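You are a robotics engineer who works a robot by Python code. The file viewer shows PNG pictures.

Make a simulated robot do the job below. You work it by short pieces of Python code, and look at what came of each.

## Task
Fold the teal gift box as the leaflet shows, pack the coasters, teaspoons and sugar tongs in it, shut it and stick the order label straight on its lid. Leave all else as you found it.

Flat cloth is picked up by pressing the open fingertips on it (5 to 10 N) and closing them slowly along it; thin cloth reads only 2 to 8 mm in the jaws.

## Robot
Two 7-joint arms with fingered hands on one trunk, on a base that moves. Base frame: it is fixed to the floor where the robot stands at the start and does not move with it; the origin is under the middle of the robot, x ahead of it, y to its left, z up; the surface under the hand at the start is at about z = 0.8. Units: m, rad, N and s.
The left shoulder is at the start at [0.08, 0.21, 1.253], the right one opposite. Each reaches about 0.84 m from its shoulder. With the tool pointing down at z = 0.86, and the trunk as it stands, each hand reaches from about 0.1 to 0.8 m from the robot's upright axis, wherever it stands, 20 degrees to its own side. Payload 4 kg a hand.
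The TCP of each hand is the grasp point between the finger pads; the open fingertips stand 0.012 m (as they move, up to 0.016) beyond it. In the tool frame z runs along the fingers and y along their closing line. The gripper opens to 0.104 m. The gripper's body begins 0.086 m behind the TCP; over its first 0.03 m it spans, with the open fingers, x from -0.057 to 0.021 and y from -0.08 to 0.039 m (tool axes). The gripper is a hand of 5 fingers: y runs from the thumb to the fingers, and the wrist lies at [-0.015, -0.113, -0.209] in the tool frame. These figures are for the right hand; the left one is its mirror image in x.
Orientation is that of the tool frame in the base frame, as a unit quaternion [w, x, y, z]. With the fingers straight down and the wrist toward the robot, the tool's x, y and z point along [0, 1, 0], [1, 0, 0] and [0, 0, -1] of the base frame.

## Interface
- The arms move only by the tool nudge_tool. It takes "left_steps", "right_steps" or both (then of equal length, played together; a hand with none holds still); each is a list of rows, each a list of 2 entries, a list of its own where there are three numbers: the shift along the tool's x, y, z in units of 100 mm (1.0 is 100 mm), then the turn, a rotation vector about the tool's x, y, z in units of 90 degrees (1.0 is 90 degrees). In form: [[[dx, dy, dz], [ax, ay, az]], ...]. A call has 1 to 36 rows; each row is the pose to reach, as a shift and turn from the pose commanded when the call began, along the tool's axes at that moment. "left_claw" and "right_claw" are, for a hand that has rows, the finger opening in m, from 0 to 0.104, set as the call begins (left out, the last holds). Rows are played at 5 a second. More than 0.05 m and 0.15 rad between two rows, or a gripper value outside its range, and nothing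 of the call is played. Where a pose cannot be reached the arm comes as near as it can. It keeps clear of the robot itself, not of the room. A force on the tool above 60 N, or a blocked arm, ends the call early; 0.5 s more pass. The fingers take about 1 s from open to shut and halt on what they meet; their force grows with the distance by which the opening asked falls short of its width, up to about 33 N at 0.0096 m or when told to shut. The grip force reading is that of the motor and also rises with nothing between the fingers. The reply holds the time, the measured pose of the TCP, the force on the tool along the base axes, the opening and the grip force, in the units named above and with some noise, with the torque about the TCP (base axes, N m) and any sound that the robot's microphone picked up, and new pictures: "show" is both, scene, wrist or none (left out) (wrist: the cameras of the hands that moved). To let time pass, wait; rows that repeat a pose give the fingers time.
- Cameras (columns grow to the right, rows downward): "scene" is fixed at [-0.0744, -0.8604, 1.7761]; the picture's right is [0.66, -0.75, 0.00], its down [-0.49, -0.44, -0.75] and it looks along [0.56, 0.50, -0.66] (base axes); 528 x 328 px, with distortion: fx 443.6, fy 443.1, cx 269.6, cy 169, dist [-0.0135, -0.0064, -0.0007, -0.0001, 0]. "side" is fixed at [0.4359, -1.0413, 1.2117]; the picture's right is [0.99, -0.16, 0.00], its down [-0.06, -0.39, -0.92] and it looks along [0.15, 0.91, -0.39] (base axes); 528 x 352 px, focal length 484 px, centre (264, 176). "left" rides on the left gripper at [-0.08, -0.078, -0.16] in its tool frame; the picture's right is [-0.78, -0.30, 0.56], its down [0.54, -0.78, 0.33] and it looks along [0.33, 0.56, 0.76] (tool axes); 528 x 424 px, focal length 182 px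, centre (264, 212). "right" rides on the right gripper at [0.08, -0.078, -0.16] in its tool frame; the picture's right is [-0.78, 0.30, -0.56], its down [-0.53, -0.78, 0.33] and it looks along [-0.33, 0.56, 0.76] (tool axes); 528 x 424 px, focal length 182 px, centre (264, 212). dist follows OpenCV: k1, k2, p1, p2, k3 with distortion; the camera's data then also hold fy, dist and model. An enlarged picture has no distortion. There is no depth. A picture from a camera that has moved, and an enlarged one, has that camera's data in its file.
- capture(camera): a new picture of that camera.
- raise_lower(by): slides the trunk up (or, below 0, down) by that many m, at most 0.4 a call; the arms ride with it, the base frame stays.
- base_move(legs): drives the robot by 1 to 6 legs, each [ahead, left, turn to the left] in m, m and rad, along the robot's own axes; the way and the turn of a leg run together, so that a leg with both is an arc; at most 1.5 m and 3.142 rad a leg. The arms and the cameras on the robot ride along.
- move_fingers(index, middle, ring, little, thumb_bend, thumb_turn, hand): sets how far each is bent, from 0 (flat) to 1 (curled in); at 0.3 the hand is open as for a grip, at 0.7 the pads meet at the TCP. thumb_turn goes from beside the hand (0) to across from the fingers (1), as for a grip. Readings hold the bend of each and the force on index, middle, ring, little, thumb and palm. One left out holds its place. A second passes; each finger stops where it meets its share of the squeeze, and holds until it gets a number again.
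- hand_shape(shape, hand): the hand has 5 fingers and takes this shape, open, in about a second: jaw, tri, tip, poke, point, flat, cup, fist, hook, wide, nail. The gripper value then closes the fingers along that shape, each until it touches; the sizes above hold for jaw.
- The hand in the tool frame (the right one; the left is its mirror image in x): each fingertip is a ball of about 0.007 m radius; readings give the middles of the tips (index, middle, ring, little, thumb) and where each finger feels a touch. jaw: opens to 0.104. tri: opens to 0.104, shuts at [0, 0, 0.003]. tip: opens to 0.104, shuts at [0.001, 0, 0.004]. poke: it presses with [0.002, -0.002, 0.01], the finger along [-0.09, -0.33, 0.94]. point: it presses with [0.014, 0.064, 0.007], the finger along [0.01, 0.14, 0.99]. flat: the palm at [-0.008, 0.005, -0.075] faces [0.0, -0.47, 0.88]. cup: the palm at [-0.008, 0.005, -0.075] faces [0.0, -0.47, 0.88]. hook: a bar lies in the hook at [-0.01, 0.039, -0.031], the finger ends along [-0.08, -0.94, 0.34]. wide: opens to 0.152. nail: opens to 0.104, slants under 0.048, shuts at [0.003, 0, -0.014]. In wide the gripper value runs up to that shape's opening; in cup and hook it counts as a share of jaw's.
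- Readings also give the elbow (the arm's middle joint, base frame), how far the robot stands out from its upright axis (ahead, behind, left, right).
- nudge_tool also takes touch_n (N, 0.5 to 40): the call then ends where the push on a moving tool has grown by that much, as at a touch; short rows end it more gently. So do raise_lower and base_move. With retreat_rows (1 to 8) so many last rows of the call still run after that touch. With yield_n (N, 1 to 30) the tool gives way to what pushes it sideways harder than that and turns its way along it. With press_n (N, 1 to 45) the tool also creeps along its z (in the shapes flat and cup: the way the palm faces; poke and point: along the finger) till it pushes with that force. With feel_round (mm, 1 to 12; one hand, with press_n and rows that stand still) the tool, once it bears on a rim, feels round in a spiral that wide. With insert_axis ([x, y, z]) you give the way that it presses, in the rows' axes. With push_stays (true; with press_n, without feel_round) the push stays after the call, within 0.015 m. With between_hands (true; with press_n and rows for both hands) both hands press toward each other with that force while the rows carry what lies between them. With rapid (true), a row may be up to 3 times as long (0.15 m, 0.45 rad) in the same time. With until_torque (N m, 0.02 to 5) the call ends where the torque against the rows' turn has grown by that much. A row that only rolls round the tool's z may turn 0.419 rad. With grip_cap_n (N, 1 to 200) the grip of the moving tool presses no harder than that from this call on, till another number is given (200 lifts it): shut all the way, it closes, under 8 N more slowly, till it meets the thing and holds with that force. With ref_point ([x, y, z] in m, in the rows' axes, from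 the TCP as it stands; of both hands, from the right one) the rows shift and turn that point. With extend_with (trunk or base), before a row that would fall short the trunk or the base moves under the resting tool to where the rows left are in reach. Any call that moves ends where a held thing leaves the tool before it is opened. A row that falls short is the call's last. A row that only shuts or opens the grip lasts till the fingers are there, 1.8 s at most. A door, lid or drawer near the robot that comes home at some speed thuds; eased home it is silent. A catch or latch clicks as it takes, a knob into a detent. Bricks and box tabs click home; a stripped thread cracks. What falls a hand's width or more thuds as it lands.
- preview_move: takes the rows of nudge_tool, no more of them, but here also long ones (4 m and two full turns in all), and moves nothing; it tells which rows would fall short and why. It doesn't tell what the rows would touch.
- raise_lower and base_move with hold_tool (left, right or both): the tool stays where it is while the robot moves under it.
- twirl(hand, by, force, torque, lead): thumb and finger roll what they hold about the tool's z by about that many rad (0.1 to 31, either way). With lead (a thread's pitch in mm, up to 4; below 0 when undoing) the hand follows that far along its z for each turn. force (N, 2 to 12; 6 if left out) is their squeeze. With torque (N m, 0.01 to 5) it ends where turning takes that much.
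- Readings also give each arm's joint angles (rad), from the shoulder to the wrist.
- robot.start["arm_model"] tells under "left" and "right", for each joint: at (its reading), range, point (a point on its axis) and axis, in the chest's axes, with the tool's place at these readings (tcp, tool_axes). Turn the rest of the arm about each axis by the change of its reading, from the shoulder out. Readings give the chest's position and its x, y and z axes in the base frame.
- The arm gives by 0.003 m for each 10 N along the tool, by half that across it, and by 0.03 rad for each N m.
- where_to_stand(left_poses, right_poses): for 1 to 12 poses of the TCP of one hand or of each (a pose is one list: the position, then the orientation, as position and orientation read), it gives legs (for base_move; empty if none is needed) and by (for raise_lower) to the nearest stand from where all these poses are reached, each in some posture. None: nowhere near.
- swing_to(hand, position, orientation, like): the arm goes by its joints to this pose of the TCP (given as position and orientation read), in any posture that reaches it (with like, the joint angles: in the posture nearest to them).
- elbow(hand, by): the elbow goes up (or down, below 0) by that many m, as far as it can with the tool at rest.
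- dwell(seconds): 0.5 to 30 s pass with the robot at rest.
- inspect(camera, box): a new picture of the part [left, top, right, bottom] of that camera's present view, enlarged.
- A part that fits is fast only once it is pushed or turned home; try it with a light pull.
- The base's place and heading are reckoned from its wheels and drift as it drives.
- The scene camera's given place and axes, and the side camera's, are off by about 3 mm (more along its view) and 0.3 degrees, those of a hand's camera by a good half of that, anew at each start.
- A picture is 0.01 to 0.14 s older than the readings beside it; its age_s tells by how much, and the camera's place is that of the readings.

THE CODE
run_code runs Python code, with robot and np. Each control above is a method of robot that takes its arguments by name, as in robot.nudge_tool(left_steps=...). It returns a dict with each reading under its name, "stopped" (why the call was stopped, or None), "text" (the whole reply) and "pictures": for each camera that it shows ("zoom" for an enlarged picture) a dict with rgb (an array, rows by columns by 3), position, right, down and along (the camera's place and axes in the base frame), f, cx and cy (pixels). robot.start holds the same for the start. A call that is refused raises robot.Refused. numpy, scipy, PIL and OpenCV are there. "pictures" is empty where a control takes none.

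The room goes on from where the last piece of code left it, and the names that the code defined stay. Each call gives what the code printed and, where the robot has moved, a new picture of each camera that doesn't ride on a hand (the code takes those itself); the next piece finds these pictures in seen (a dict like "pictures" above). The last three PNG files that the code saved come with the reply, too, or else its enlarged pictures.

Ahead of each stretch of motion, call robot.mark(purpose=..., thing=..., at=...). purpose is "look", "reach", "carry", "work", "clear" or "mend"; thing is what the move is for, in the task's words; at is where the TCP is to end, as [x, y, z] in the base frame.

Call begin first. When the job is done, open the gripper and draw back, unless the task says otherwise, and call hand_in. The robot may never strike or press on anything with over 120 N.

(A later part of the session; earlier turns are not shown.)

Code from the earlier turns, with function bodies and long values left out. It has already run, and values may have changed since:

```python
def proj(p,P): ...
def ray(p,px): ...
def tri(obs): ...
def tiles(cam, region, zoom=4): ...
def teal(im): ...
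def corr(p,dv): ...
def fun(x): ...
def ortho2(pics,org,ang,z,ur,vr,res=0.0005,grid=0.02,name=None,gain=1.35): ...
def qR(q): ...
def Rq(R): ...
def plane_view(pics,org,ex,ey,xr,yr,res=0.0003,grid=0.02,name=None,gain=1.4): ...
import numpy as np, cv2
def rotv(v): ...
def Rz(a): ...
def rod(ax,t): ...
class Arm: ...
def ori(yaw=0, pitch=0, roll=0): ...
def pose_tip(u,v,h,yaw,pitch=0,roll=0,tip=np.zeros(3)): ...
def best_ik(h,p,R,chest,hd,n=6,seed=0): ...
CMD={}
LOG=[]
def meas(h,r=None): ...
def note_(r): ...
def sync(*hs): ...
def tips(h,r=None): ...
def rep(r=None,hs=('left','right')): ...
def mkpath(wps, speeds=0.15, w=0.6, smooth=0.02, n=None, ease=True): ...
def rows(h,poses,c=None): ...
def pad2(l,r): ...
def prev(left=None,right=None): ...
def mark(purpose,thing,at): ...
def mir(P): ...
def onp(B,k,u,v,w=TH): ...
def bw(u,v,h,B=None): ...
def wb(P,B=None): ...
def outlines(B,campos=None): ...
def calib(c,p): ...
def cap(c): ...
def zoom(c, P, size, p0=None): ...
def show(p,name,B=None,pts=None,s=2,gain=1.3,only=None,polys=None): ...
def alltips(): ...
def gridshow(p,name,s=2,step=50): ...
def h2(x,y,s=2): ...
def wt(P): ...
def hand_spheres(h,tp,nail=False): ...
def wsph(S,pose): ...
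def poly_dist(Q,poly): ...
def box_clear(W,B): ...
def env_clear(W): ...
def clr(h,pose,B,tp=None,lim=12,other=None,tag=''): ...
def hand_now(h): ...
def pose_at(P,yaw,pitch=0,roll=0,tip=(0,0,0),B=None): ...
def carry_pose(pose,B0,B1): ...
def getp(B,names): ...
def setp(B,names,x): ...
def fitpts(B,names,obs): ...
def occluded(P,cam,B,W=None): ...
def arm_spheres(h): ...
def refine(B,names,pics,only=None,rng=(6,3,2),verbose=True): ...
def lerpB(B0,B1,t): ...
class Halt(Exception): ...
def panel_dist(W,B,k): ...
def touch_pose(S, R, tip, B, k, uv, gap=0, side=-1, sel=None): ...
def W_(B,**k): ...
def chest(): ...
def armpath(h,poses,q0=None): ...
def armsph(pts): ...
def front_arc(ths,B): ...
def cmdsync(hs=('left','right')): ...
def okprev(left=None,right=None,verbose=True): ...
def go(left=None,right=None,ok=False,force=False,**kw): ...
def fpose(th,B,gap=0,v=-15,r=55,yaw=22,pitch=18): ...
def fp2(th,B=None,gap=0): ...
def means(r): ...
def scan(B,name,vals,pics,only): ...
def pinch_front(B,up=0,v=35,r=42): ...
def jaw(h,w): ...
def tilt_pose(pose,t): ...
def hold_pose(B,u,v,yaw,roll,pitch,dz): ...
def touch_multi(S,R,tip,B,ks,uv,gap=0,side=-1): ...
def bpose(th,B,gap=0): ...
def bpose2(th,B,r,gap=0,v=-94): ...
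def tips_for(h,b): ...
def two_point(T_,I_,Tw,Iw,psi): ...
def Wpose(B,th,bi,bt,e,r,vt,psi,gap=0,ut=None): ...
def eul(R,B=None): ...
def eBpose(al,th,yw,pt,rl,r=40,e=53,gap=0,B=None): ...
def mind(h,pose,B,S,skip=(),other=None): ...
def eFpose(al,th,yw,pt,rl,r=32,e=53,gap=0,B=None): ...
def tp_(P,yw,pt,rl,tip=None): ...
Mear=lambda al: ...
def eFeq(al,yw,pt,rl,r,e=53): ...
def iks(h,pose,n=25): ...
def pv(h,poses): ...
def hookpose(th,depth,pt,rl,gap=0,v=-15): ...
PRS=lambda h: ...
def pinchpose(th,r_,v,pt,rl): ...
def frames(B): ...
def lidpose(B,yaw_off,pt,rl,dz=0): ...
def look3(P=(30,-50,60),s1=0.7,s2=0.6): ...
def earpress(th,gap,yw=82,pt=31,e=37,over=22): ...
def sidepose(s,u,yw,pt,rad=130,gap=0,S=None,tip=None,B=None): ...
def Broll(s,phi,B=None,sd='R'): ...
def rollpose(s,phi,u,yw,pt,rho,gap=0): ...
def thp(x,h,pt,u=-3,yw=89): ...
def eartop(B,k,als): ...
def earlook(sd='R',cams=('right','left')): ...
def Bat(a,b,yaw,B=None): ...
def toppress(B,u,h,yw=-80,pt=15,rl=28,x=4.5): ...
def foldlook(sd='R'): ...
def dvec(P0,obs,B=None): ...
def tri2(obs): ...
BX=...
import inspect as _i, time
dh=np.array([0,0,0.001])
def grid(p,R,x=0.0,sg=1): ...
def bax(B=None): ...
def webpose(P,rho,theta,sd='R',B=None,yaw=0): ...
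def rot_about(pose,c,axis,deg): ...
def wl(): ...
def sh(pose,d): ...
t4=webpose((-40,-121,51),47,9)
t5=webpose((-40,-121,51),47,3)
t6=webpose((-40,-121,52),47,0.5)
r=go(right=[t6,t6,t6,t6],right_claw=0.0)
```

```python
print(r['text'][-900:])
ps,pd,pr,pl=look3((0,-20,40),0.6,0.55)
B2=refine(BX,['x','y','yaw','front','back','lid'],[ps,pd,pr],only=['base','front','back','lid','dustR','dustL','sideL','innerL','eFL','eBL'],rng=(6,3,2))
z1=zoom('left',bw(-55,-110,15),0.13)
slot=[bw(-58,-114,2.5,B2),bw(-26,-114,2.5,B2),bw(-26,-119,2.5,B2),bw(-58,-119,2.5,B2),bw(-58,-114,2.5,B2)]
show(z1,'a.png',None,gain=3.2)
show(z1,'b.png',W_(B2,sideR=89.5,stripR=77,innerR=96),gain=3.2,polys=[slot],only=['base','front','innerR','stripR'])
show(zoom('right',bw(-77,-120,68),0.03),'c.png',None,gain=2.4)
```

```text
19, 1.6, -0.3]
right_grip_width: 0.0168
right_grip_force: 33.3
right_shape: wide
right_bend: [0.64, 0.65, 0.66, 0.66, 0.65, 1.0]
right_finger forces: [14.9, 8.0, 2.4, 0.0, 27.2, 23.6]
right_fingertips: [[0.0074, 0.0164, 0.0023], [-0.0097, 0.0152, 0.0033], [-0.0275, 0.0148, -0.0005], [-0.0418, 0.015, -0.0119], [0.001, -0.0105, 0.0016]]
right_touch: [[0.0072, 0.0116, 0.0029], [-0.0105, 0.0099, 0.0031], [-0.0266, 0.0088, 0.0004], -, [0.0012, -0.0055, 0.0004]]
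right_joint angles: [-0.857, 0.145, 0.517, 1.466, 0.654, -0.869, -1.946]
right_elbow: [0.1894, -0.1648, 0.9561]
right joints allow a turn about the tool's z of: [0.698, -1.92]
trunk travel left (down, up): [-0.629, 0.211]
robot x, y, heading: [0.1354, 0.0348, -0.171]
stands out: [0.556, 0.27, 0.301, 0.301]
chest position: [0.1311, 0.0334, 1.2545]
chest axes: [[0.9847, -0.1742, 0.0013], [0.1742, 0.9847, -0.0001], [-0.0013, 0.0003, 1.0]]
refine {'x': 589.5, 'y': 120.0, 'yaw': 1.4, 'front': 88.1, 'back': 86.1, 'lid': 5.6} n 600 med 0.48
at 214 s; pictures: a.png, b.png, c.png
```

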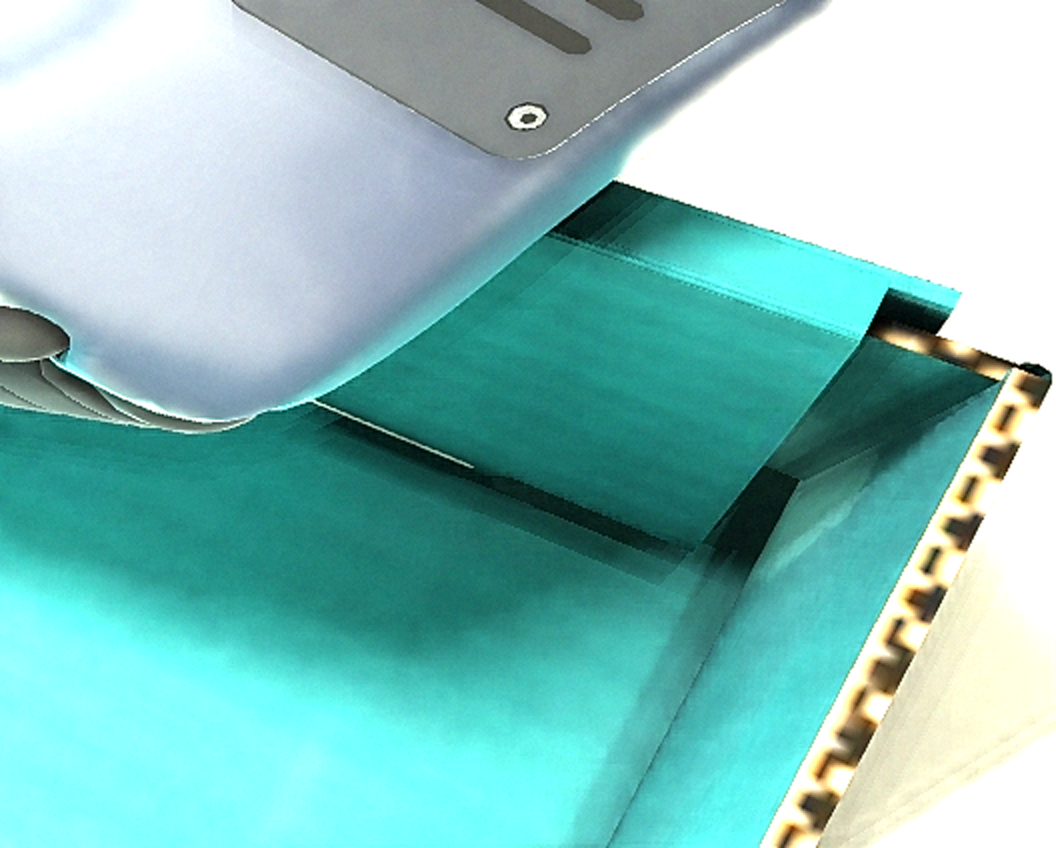

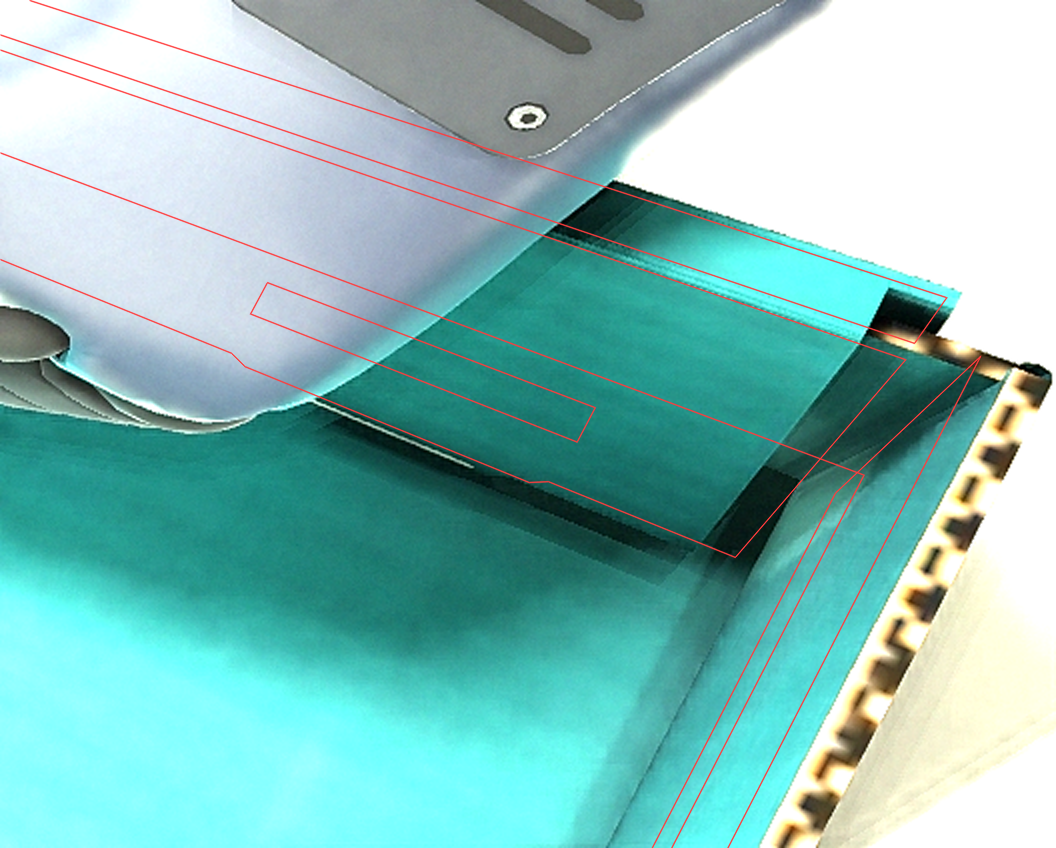

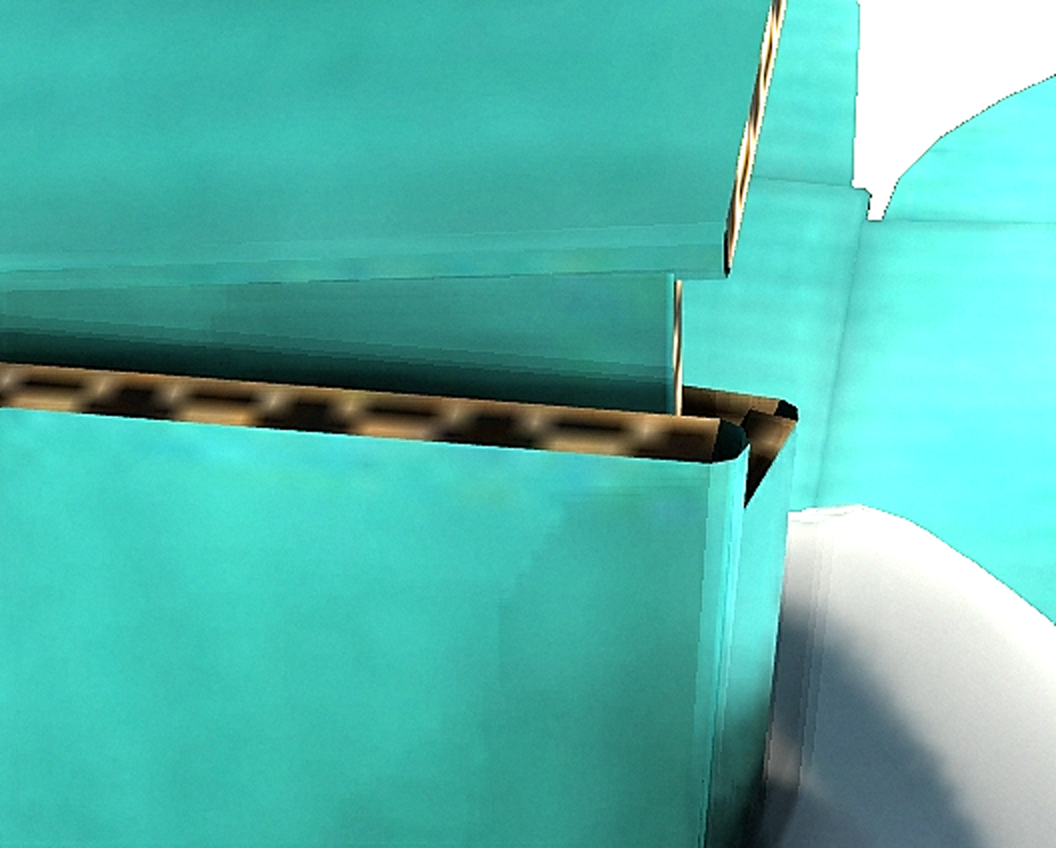

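```python
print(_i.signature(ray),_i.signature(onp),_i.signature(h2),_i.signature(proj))
zr=zoom('right',bw(-77,-120,68),0.03)
print(wb(zr['position'],B2), zr['rgb'].shape, zr['f'])
def onbox(p,px,axis,val,B):
    x,y=(px[0]+0.5)/2-0.5,(px[1]+0.5)/2-0.5
    d=p['along']+p['right']*(x-p['cx'])/p['f']+p['down']*(y-p['cy'])/p['f']
    o=wb(p['position'],B); e=wb(p['position']+d,B)-o
    t=(val-o[axis])/e[axis]; return o+t*e
for nm,px,u in [('outer top, outer face',(712,461),-79.5),('outer top, inner face',(718,420),-79.5),('outer cap',(748,437),-79.5),('strip top A',(745,508),-73),('strip top B',(797,420),-73),('B hinge',(778,418),-73),('inner top visible face',(783,400),-73),('inner lower visible',(684,386),-72.5),('inner lower hidden',(684,405),-72.5),('ear top',(680,280),-81),('front top',(728,272),-84),('outer low outer',(0,408),-79.5),('outer low inner',(0,365),-79.5)]:
    print(nm,np.round(onbox(zr,px,0,u,B2),1))
for nm,px,h in [('white R',(473,467),3),('white L',(315,402),3),('inner corner',(701,541),6),('strip B end',(866,335),78.5),('strip A end',(888,288),77.5),('outer end',(961,293),77.5),('ear in',(900,345),72),('ear out',(905,330),72),('front/floor',(700,670),2.5),('ear bottom',(798,480),5.5)]:
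    print(nm,np.round(onbox(z1,px,2,h,B2),1))
```

```text
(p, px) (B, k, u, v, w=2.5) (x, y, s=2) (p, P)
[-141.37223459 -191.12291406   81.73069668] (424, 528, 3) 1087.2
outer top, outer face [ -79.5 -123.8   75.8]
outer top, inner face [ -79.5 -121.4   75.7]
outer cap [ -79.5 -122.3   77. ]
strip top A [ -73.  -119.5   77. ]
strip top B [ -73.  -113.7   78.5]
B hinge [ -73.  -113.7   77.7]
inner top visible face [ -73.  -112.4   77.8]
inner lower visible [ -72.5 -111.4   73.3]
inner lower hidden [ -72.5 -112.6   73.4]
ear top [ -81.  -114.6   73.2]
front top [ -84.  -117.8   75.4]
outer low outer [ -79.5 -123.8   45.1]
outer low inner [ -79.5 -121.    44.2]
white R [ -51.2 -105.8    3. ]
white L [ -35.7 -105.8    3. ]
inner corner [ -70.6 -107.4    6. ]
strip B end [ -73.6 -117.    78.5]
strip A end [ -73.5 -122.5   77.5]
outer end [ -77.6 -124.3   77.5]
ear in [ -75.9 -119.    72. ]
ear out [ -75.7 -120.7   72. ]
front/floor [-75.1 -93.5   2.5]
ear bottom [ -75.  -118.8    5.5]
at 214 s; pictures: 1038_zoom.png
```

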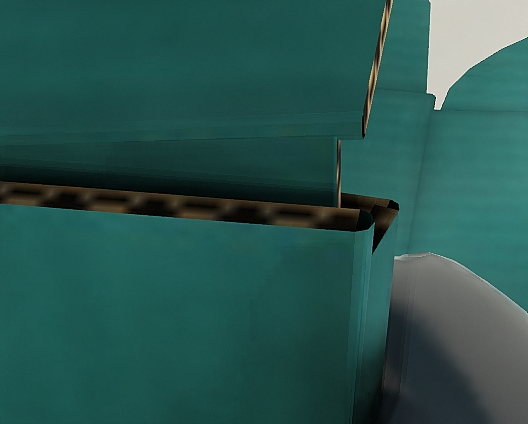

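```python
t7=webpose((-40,-120,66),45,0)
r=go(right=mkpath([CMD['right'],t7],0.02,n=4)+[t7])
def snd(r): print([l for l in r['text'].split('\n') if any(k in l for k in ('sound','click','heard','micro'))])
wl(); snd(r)
```

```text
right rows 5 err mm [0.4 1.2 2.8] deg [-0.2  0.6 -0.4]
t 215.4 stopped None
  right p [0.6219 0.0009 0.8246] F [1.4, 2.5, 4.8] w 0.016 ff [14.1, 7.4, 2.5, 0.0, 25.1, 8.3] q [-0.85  0.15  0.51  1.48  0.63 -0.9  -1.93]
  > right joints allow a turn about the tool's z of: [0.698, -1.745]
web [ -39.1 -118.1   69.6] tips [[26.0, -102.0, 18.0], [39.0, -104.0, 29.0], [49.0, -105.0, 45.0], [51.0, -104.0, 63.0], [29.0, -129.0, 22.0]] M [-0.15, 0.38, -0.19] Fl [0.7, 1.2, 7.5] [[0.0072, 0.0122, 0.003], [-0.0097, 0.0101, 0.0032], [-0.0266, 0.008, -0.0001], None, [0.0024, -0.0054, 0.0008]]
[]
at 215 s; pictures: scene, side, a.png, b.png, c.png
```

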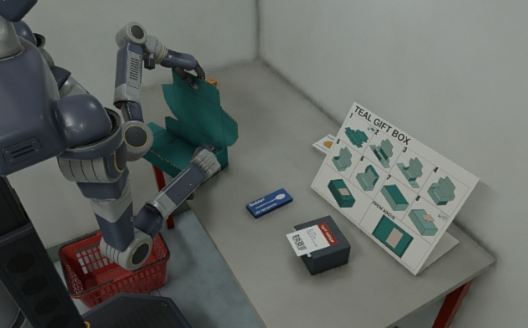

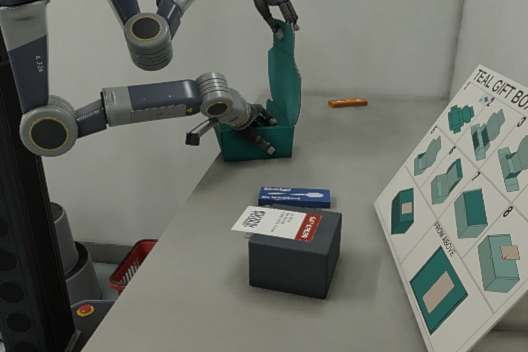

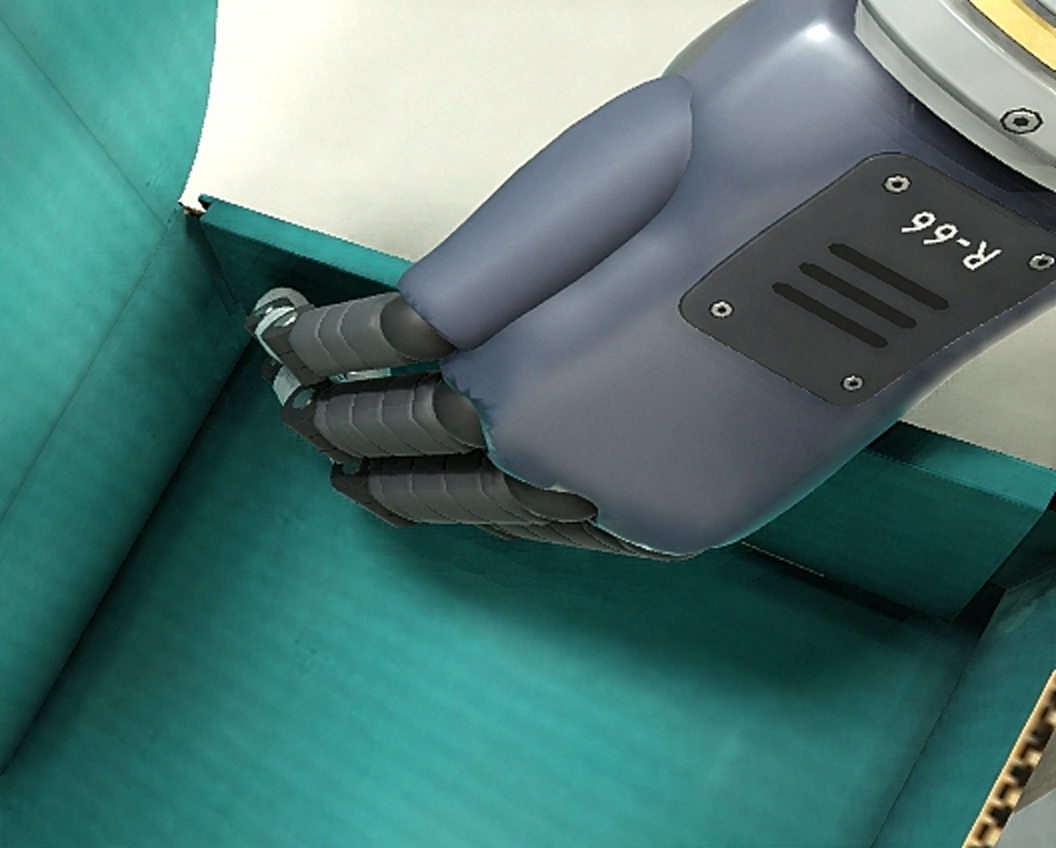

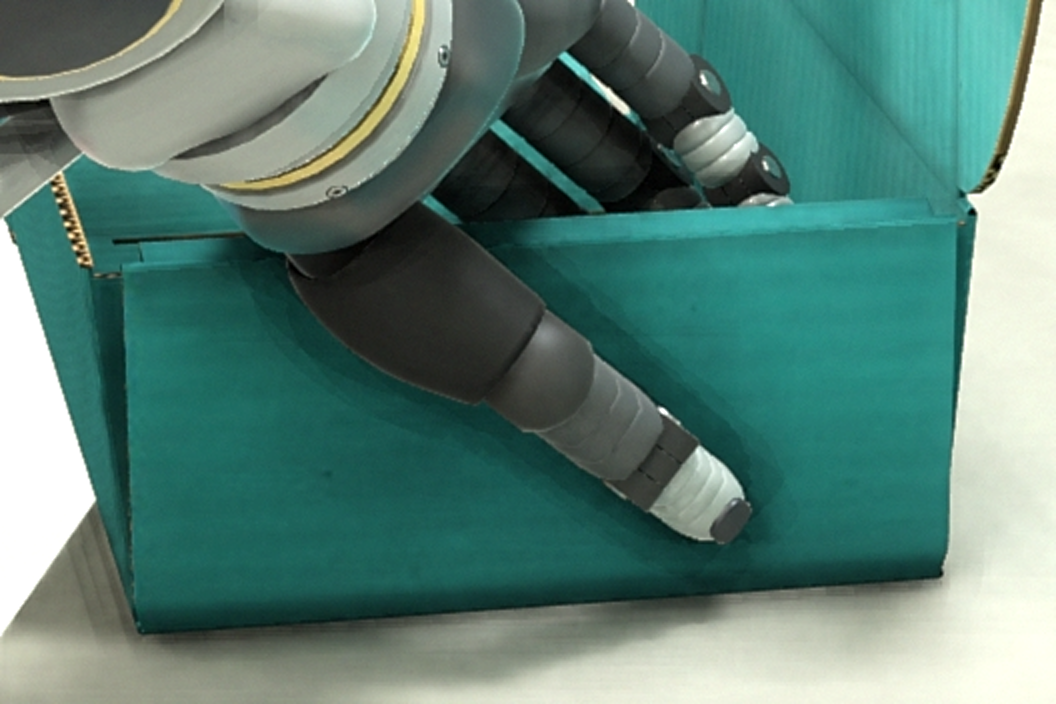

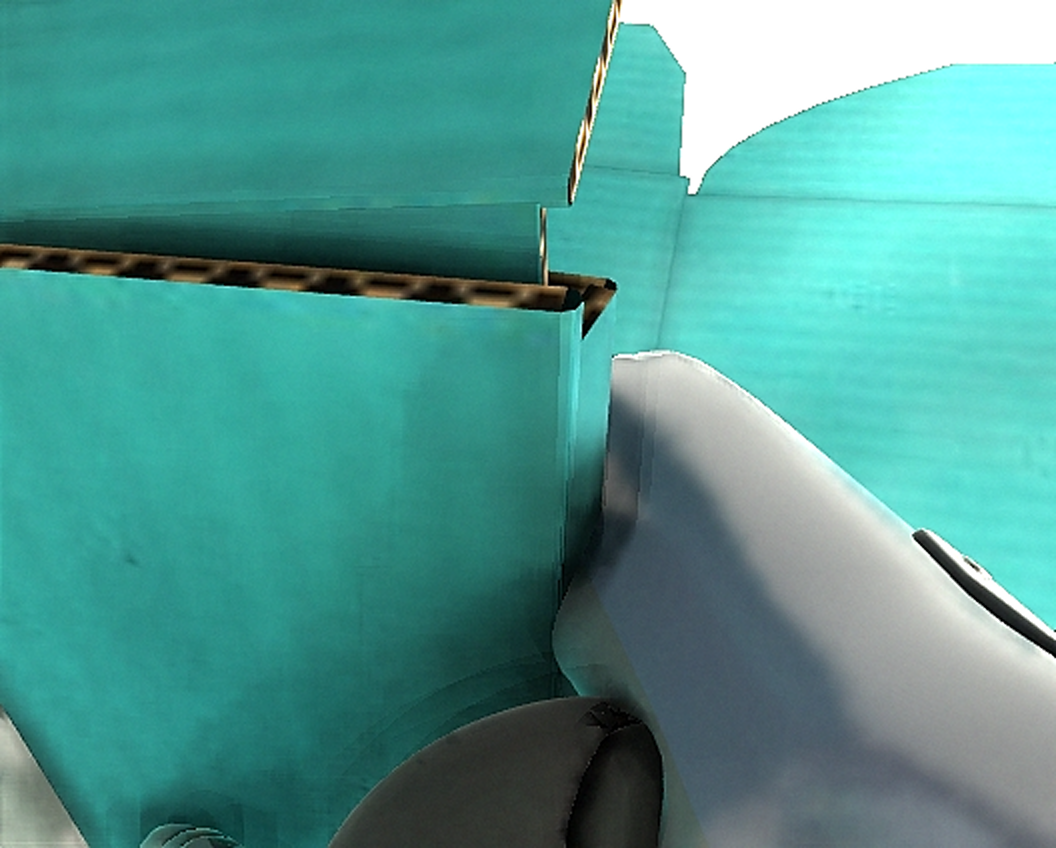

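```python
U,V,H=bax()
th=tips('right')[4]
t8=sh(rot_about(CMD['right'],th,U,4.5),dh*5)
r=go(right=mkpath([CMD['right'],t8],0.02,n=4)+[t8])
wl(); snd(r)
```

```text
right rows 5 err mm [-0.5 -2.1 -2.3] deg [-0.9  0.8 -0.3]
t 216.6 stopped None
  right p [ 0.621  -0.0024  0.8251] F [-0.1, -0.8, -4.8] w 0.0101 ff [9.4, 5.6, 3.8, 2.2, 28.0, 7.1] q [-0.83  0.14  0.52  1.47  0.74 -0.9  -1.98]
  > right joints allow a turn about the tool's z of: [0.873, -1.92]
web [ -39.9 -124.4   70.2] tips [[27.0, -112.0, 21.0], [38.0, -111.0, 32.0], [48.0, -112.0, 45.0], [51.0, -112.0, 65.0], [29.0, -131.0, 24.0]] M [-0.56, 0.38, -0.22] Fl [0.8, 1.9, 8.3] [[0.0053, 0.0052, 0.002], [-0.0102, 0.0058, 0.0023], [-0.028, 0.0069, 0.0006], [-0.0425, 0.0092, -0.0118], [0.0014, -0.0035, 0.0014]]
[]
at 217 s; pictures: scene, side, a.png, b.png, c.png
```

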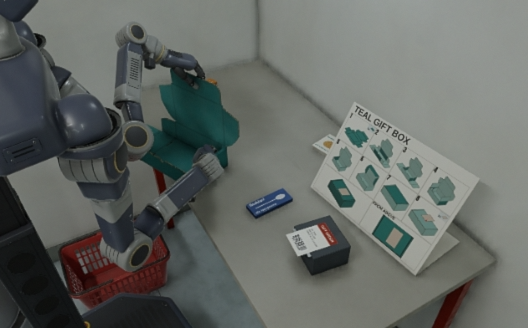

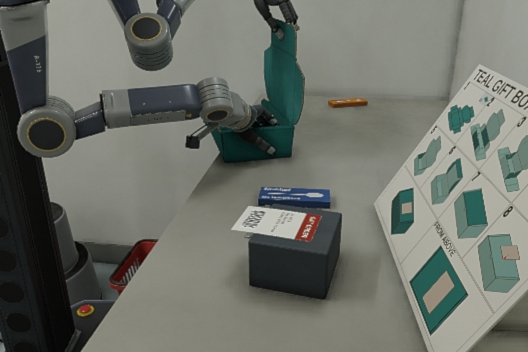

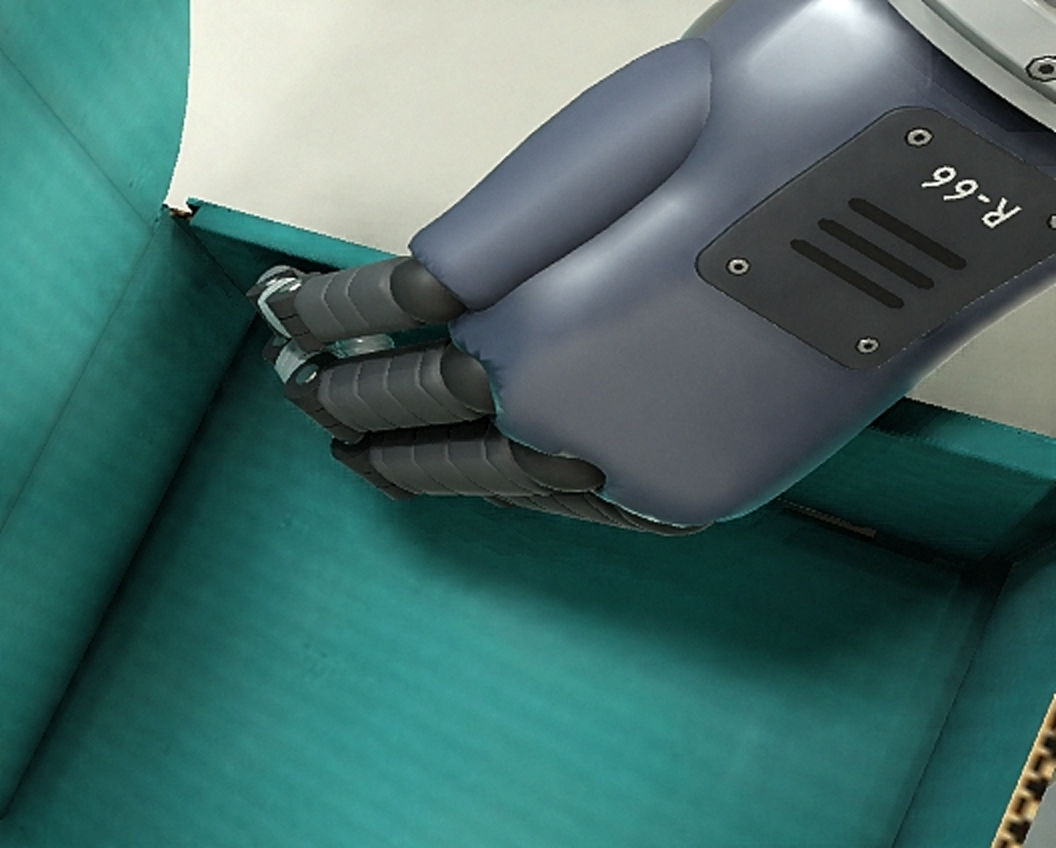

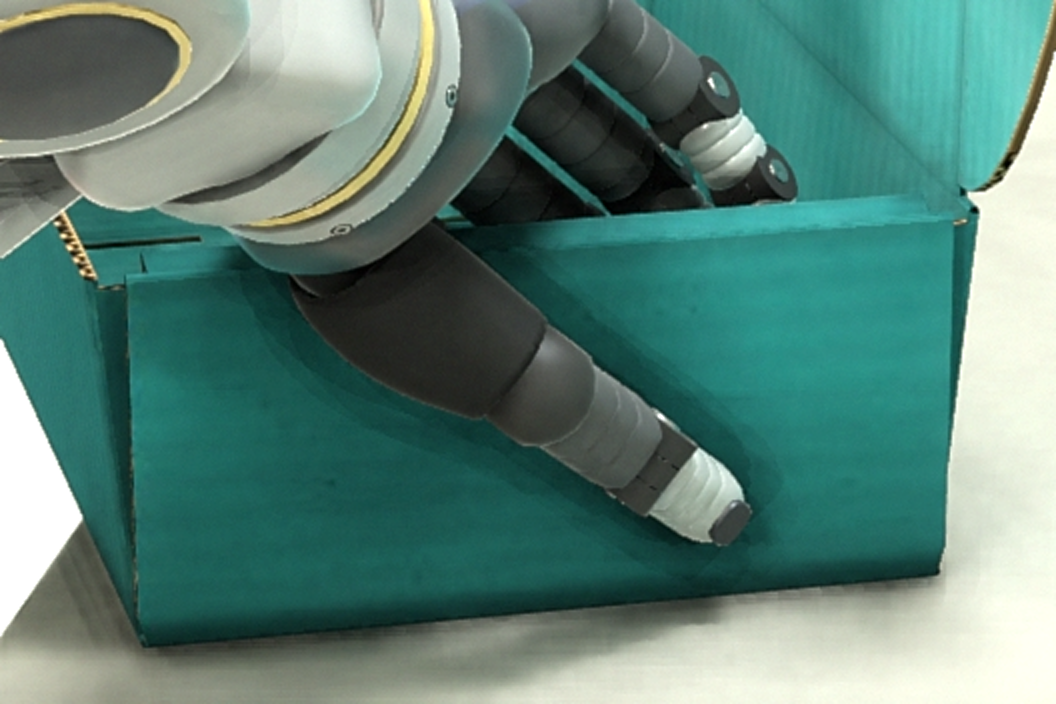

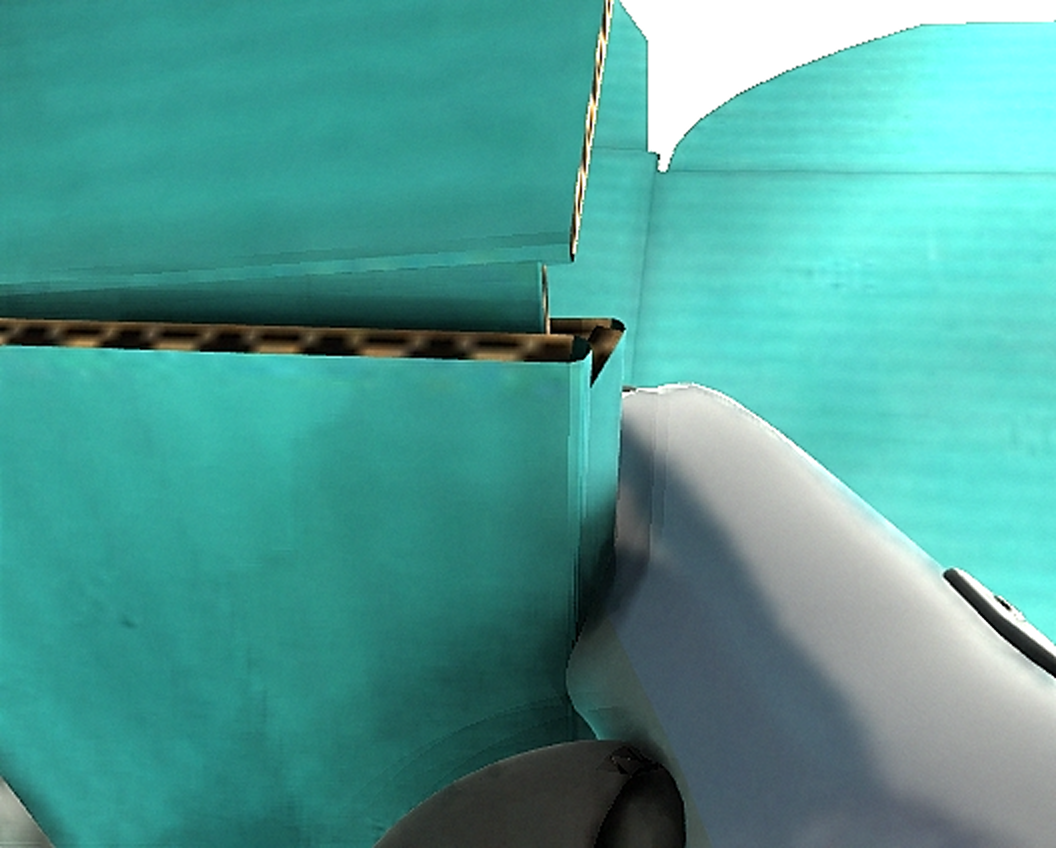

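```python
t9=webpose((-40,-123,52),46.5,2)
r=go(right=mkpath([CMD['right'],t9],0.025,n=5)+[t9])
wl(); snd(r); print(r['text'][-300:])
```

```text
right rows 6 err mm [-0.9  0.4 14.3] deg [ 0.   1.7 -0.4]
t 218.0 stopped None
  right p [ 0.6217 -0.0014  0.8239] F [-2.9, -4.9, 27.6] w 0.0096 ff [12.4, 6.8, 3.7, 1.1, 30.9, 20.9] q [-0.83  0.14  0.52  1.46  0.7  -0.88 -1.98]
  > right joints allow a turn about the tool's z of: [0.698, -1.92]
web [ -39.7 -122.1   68.3] tips [[26.0, -112.0, 18.0], [39.0, -110.0, 31.0], [50.0, -110.0, 45.0], [51.0, -110.0, 64.0], [30.0, -130.0, 23.0]] M [-0.31, 1.62, -0.06] Fl [0.7, 3.8, 8.6] [[0.0058, 0.0048, 0.0017], [-0.0114, 0.0058, 0.003], [-0.0274, 0.0073, -0.0002], [-0.0434, 0.0083, -0.0126], [0.0002, -0.004, 0.0011]]
[]
about the tool's z of: [0.698, -1.92]
trunk travel left (down, up): [-0.629, 0.211]
robot x, y, heading: [0.1354, 0.0348, -0.171]
stands out: [0.556, 0.27, 0.301, 0.302]
chest position: [0.1304, 0.033, 1.2548]
chest axes: [[0.9847, -0.1742, 0.0017], [0.1742, 0.9847, 0.0006], [-0.0018, -0.0002, 1.0]]
at 218 s; pictures: scene, side, a.png, b.png, c.png
```

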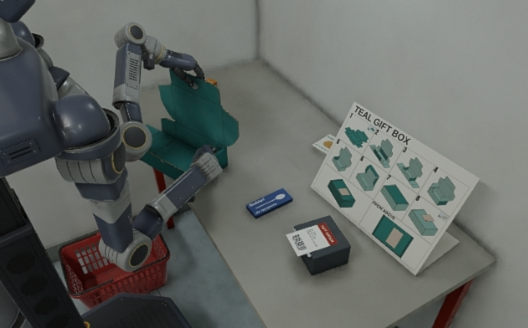

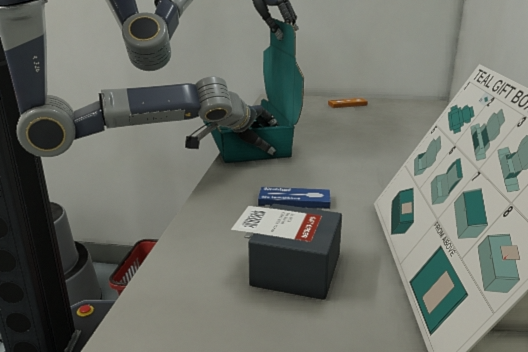

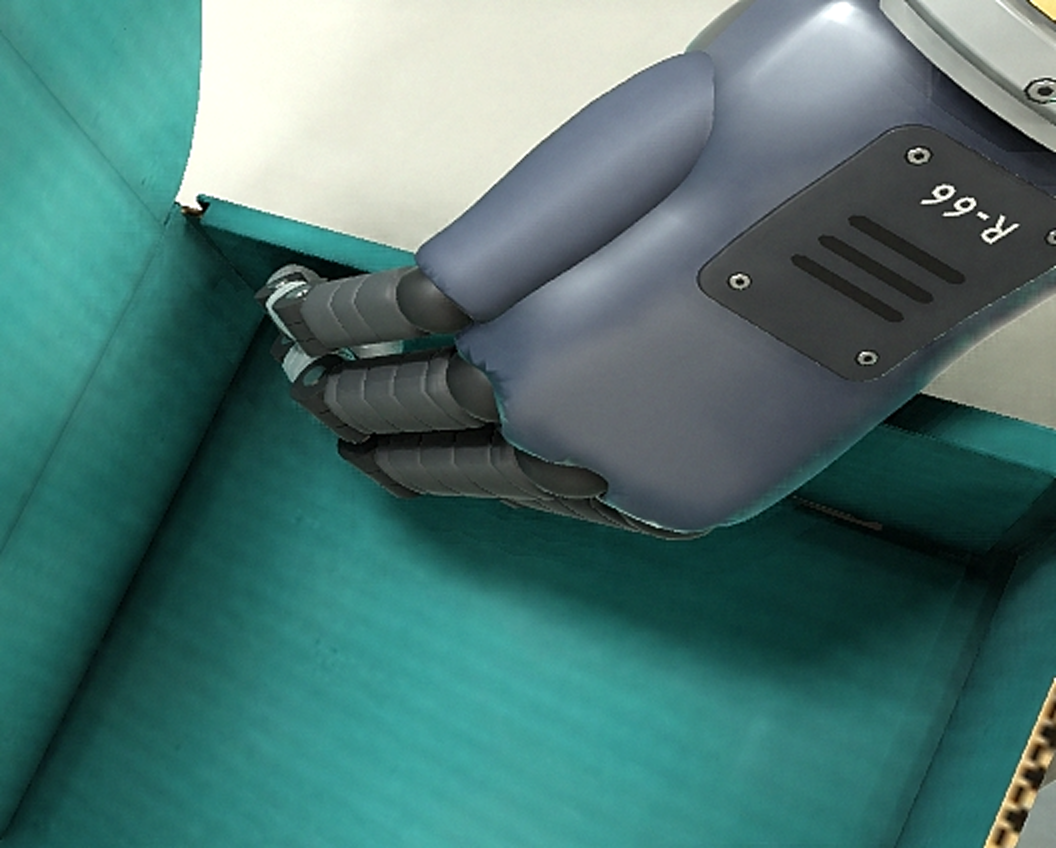

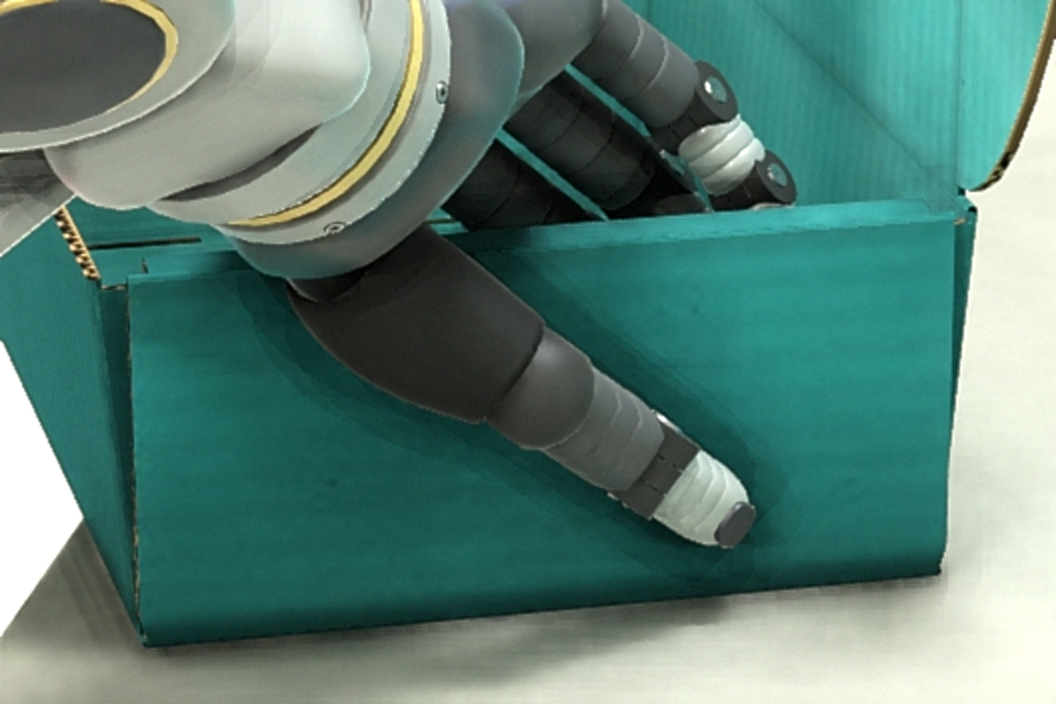

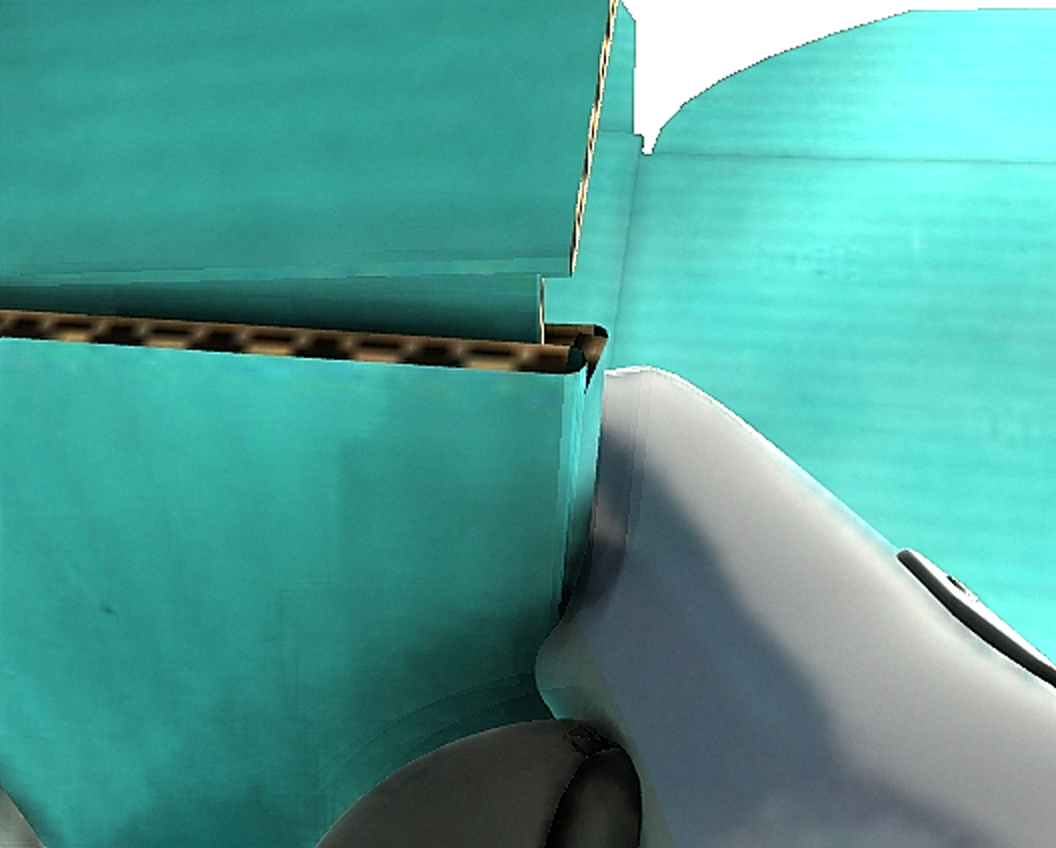

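```python
print(list(r.keys())); print(r['text'][:400])
print(type(LOG),len(LOG))
for e in LOG[-3:]:
    t=e['text'] if isinstance(e,dict) and 'text' in e else str(e)
    print([l for l in t.split('\n') if not l.startswith(('left_','right_'))][:12])
show(zoom('left',bw(-50,-120,10),0.1),'a.png',None,gain=4.0)
```

```text
['stopped', 'text', 'time', 'left_position', 'left_orientation', 'left_ft_force', 'left_still pressing with', 'left_moment', 'left_grip_width', 'left_grip_force', 'left_shape', 'left_bend', 'left_finger forces', 'left_fingertips', 'left_touch', 'left_joint angles', 'left_elbow', 'right_position', 'right_orientation', 'right_ft_force', 'right_moment', 'right_grip_width', 'right_grip_force', 'right_shape', 'right_bend', 'right_finger forces', 'right_fingertips', 'right_touch', 'right_joint angles', 'right_elbow', "right joints allow a turn about the tool's z of", 'trunk travel left (down, up)', 'robot x, y, heading', 'stands out', 'chest position', 'chest axes', 'pictures']
time: 218.0
left_position: [0.654, 0.1167, 1.0578]
left_orientation: [0.061, 0.868, 0.488, 0.063]
left_ft_force: [0.7, 3.8, 8.6]
left_still pressing with: 8
left_moment: [-0.15, -0.17, 0.09]
left_grip_width: 0.0073
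left_grip_force: 32.9
left_shape: wide
left_bend: [0.52, 0.62, 0.63, 0.46, 0.7, 1.0]
left_finger forces: [14.0, 19.1, 0.0, 0.0, 32.1, 0.0]
left_fingertips: [[-0.0043, 0.0295, 0.0032], [
<class 'list'> 97
['time: 215.4', "right joints allow a turn about the tool's z of: [0.698, -1.745]", 'trunk travel left (down, up): [-0.629, 0.211]', 'robot x, y, heading: [0.1355, 0.0348, -0.171]', 'stands out: [0.558, 0.27, 0.302, 0.301]', 'chest position: [0.135, 0.035, 1.2538]', 'chest axes: [[0.9847, -0.1742, -0.0011], [0.1742, 0.9847, -0.0004], [0.0011, 0.0002, 1.0]]']
['time: 216.6', "right joints allow a turn about the tool's z of: [0.873, -1.92]", 'trunk travel left (down, up): [-0.629, 0.211]', 'robot x, y, heading: [0.1354, 0.0347, -0.171]', 'stands out: [0.558, 0.27, 0.301, 0.301]', 'chest position: [0.1369, 0.0315, 1.2543]', 'chest axes: [[0.9847, -0.1743, -0.0018], [0.1743, 0.9847, 0.0001], [0.0018, -0.0004, 1.0]]']
['time: 218.0', "right joints allow a turn about the tool's z of: [0.698, -1.92]", 'trunk travel left (down, up): [-0.629, 0.211]', 'robot x, y, heading: [0.1354, 0.0348, -0.171]', 'stands out: [0.556, 0.27, 0.301, 0.302]', 'chest position: [0.1304, 0.033, 1.2548]', 'chest axes: [[0.9847, -0.1742, 0.0017], [0.1742, 0.9847, 0.0006], [-0.0018, -0.0002, 1.0]]']
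at 218 s; pictures: a.png
```

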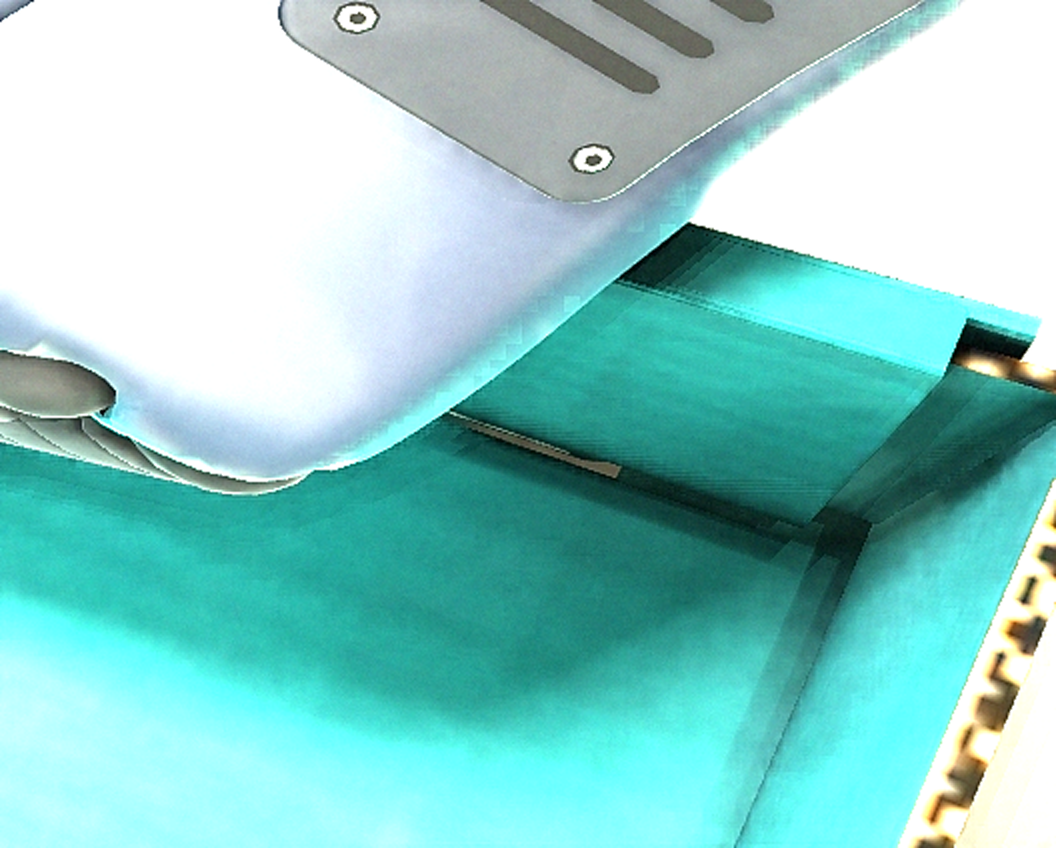

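```python
t10=webpose((-40,-122.5,43),48.3,-0.5)
r=go(right=mkpath([CMD['right'],t10],0.02,n=4)+[t10])
def snd(r): print([l for l in r['text'].split('\n') if not l.startswith(('left_','right_','time','trunk','robot x','stands','chest','left joints','right joints'))])
wl(); snd(r)
```

```text
right rows 5 err mm [-2.1  1.7 20.6] deg [ 0.7  2.4 -1. ]
t 219.0 stopped None
  right p [ 0.6219 -0.0014  0.8234] F [-6.7, -3.1, 42.0] w 0.0096 ff [14.1, 6.8, 2.8, 0.5, 30.8, 30.0] q [-0.84  0.14  0.5   1.46  0.66 -0.85 -1.96]
  > right joints allow a turn about the tool's z of: [0.524, -1.92]
  > heard: click, click
web [ -40.3 -120.1   66.5] tips [[27.0, -112.0, 17.0], [39.0, -110.0, 30.0], [49.0, -109.0, 44.0], [50.0, -110.0, 64.0], [30.0, -130.0, 23.0]] M [-0.34, 2.44, -0.27] Fl [1.2, 2.8, 7.7] [[0.0058, 0.0049, 0.0011], [-0.0105, 0.0057, 0.0031], [-0.0273, 0.0074, -0.0003], [-0.0427, 0.0071, -0.0127], [0.0002, -0.0039, 0.001]]
['heard: click, click']
at 219 s; pictures: scene, side, a.png, b.png, c.png
```

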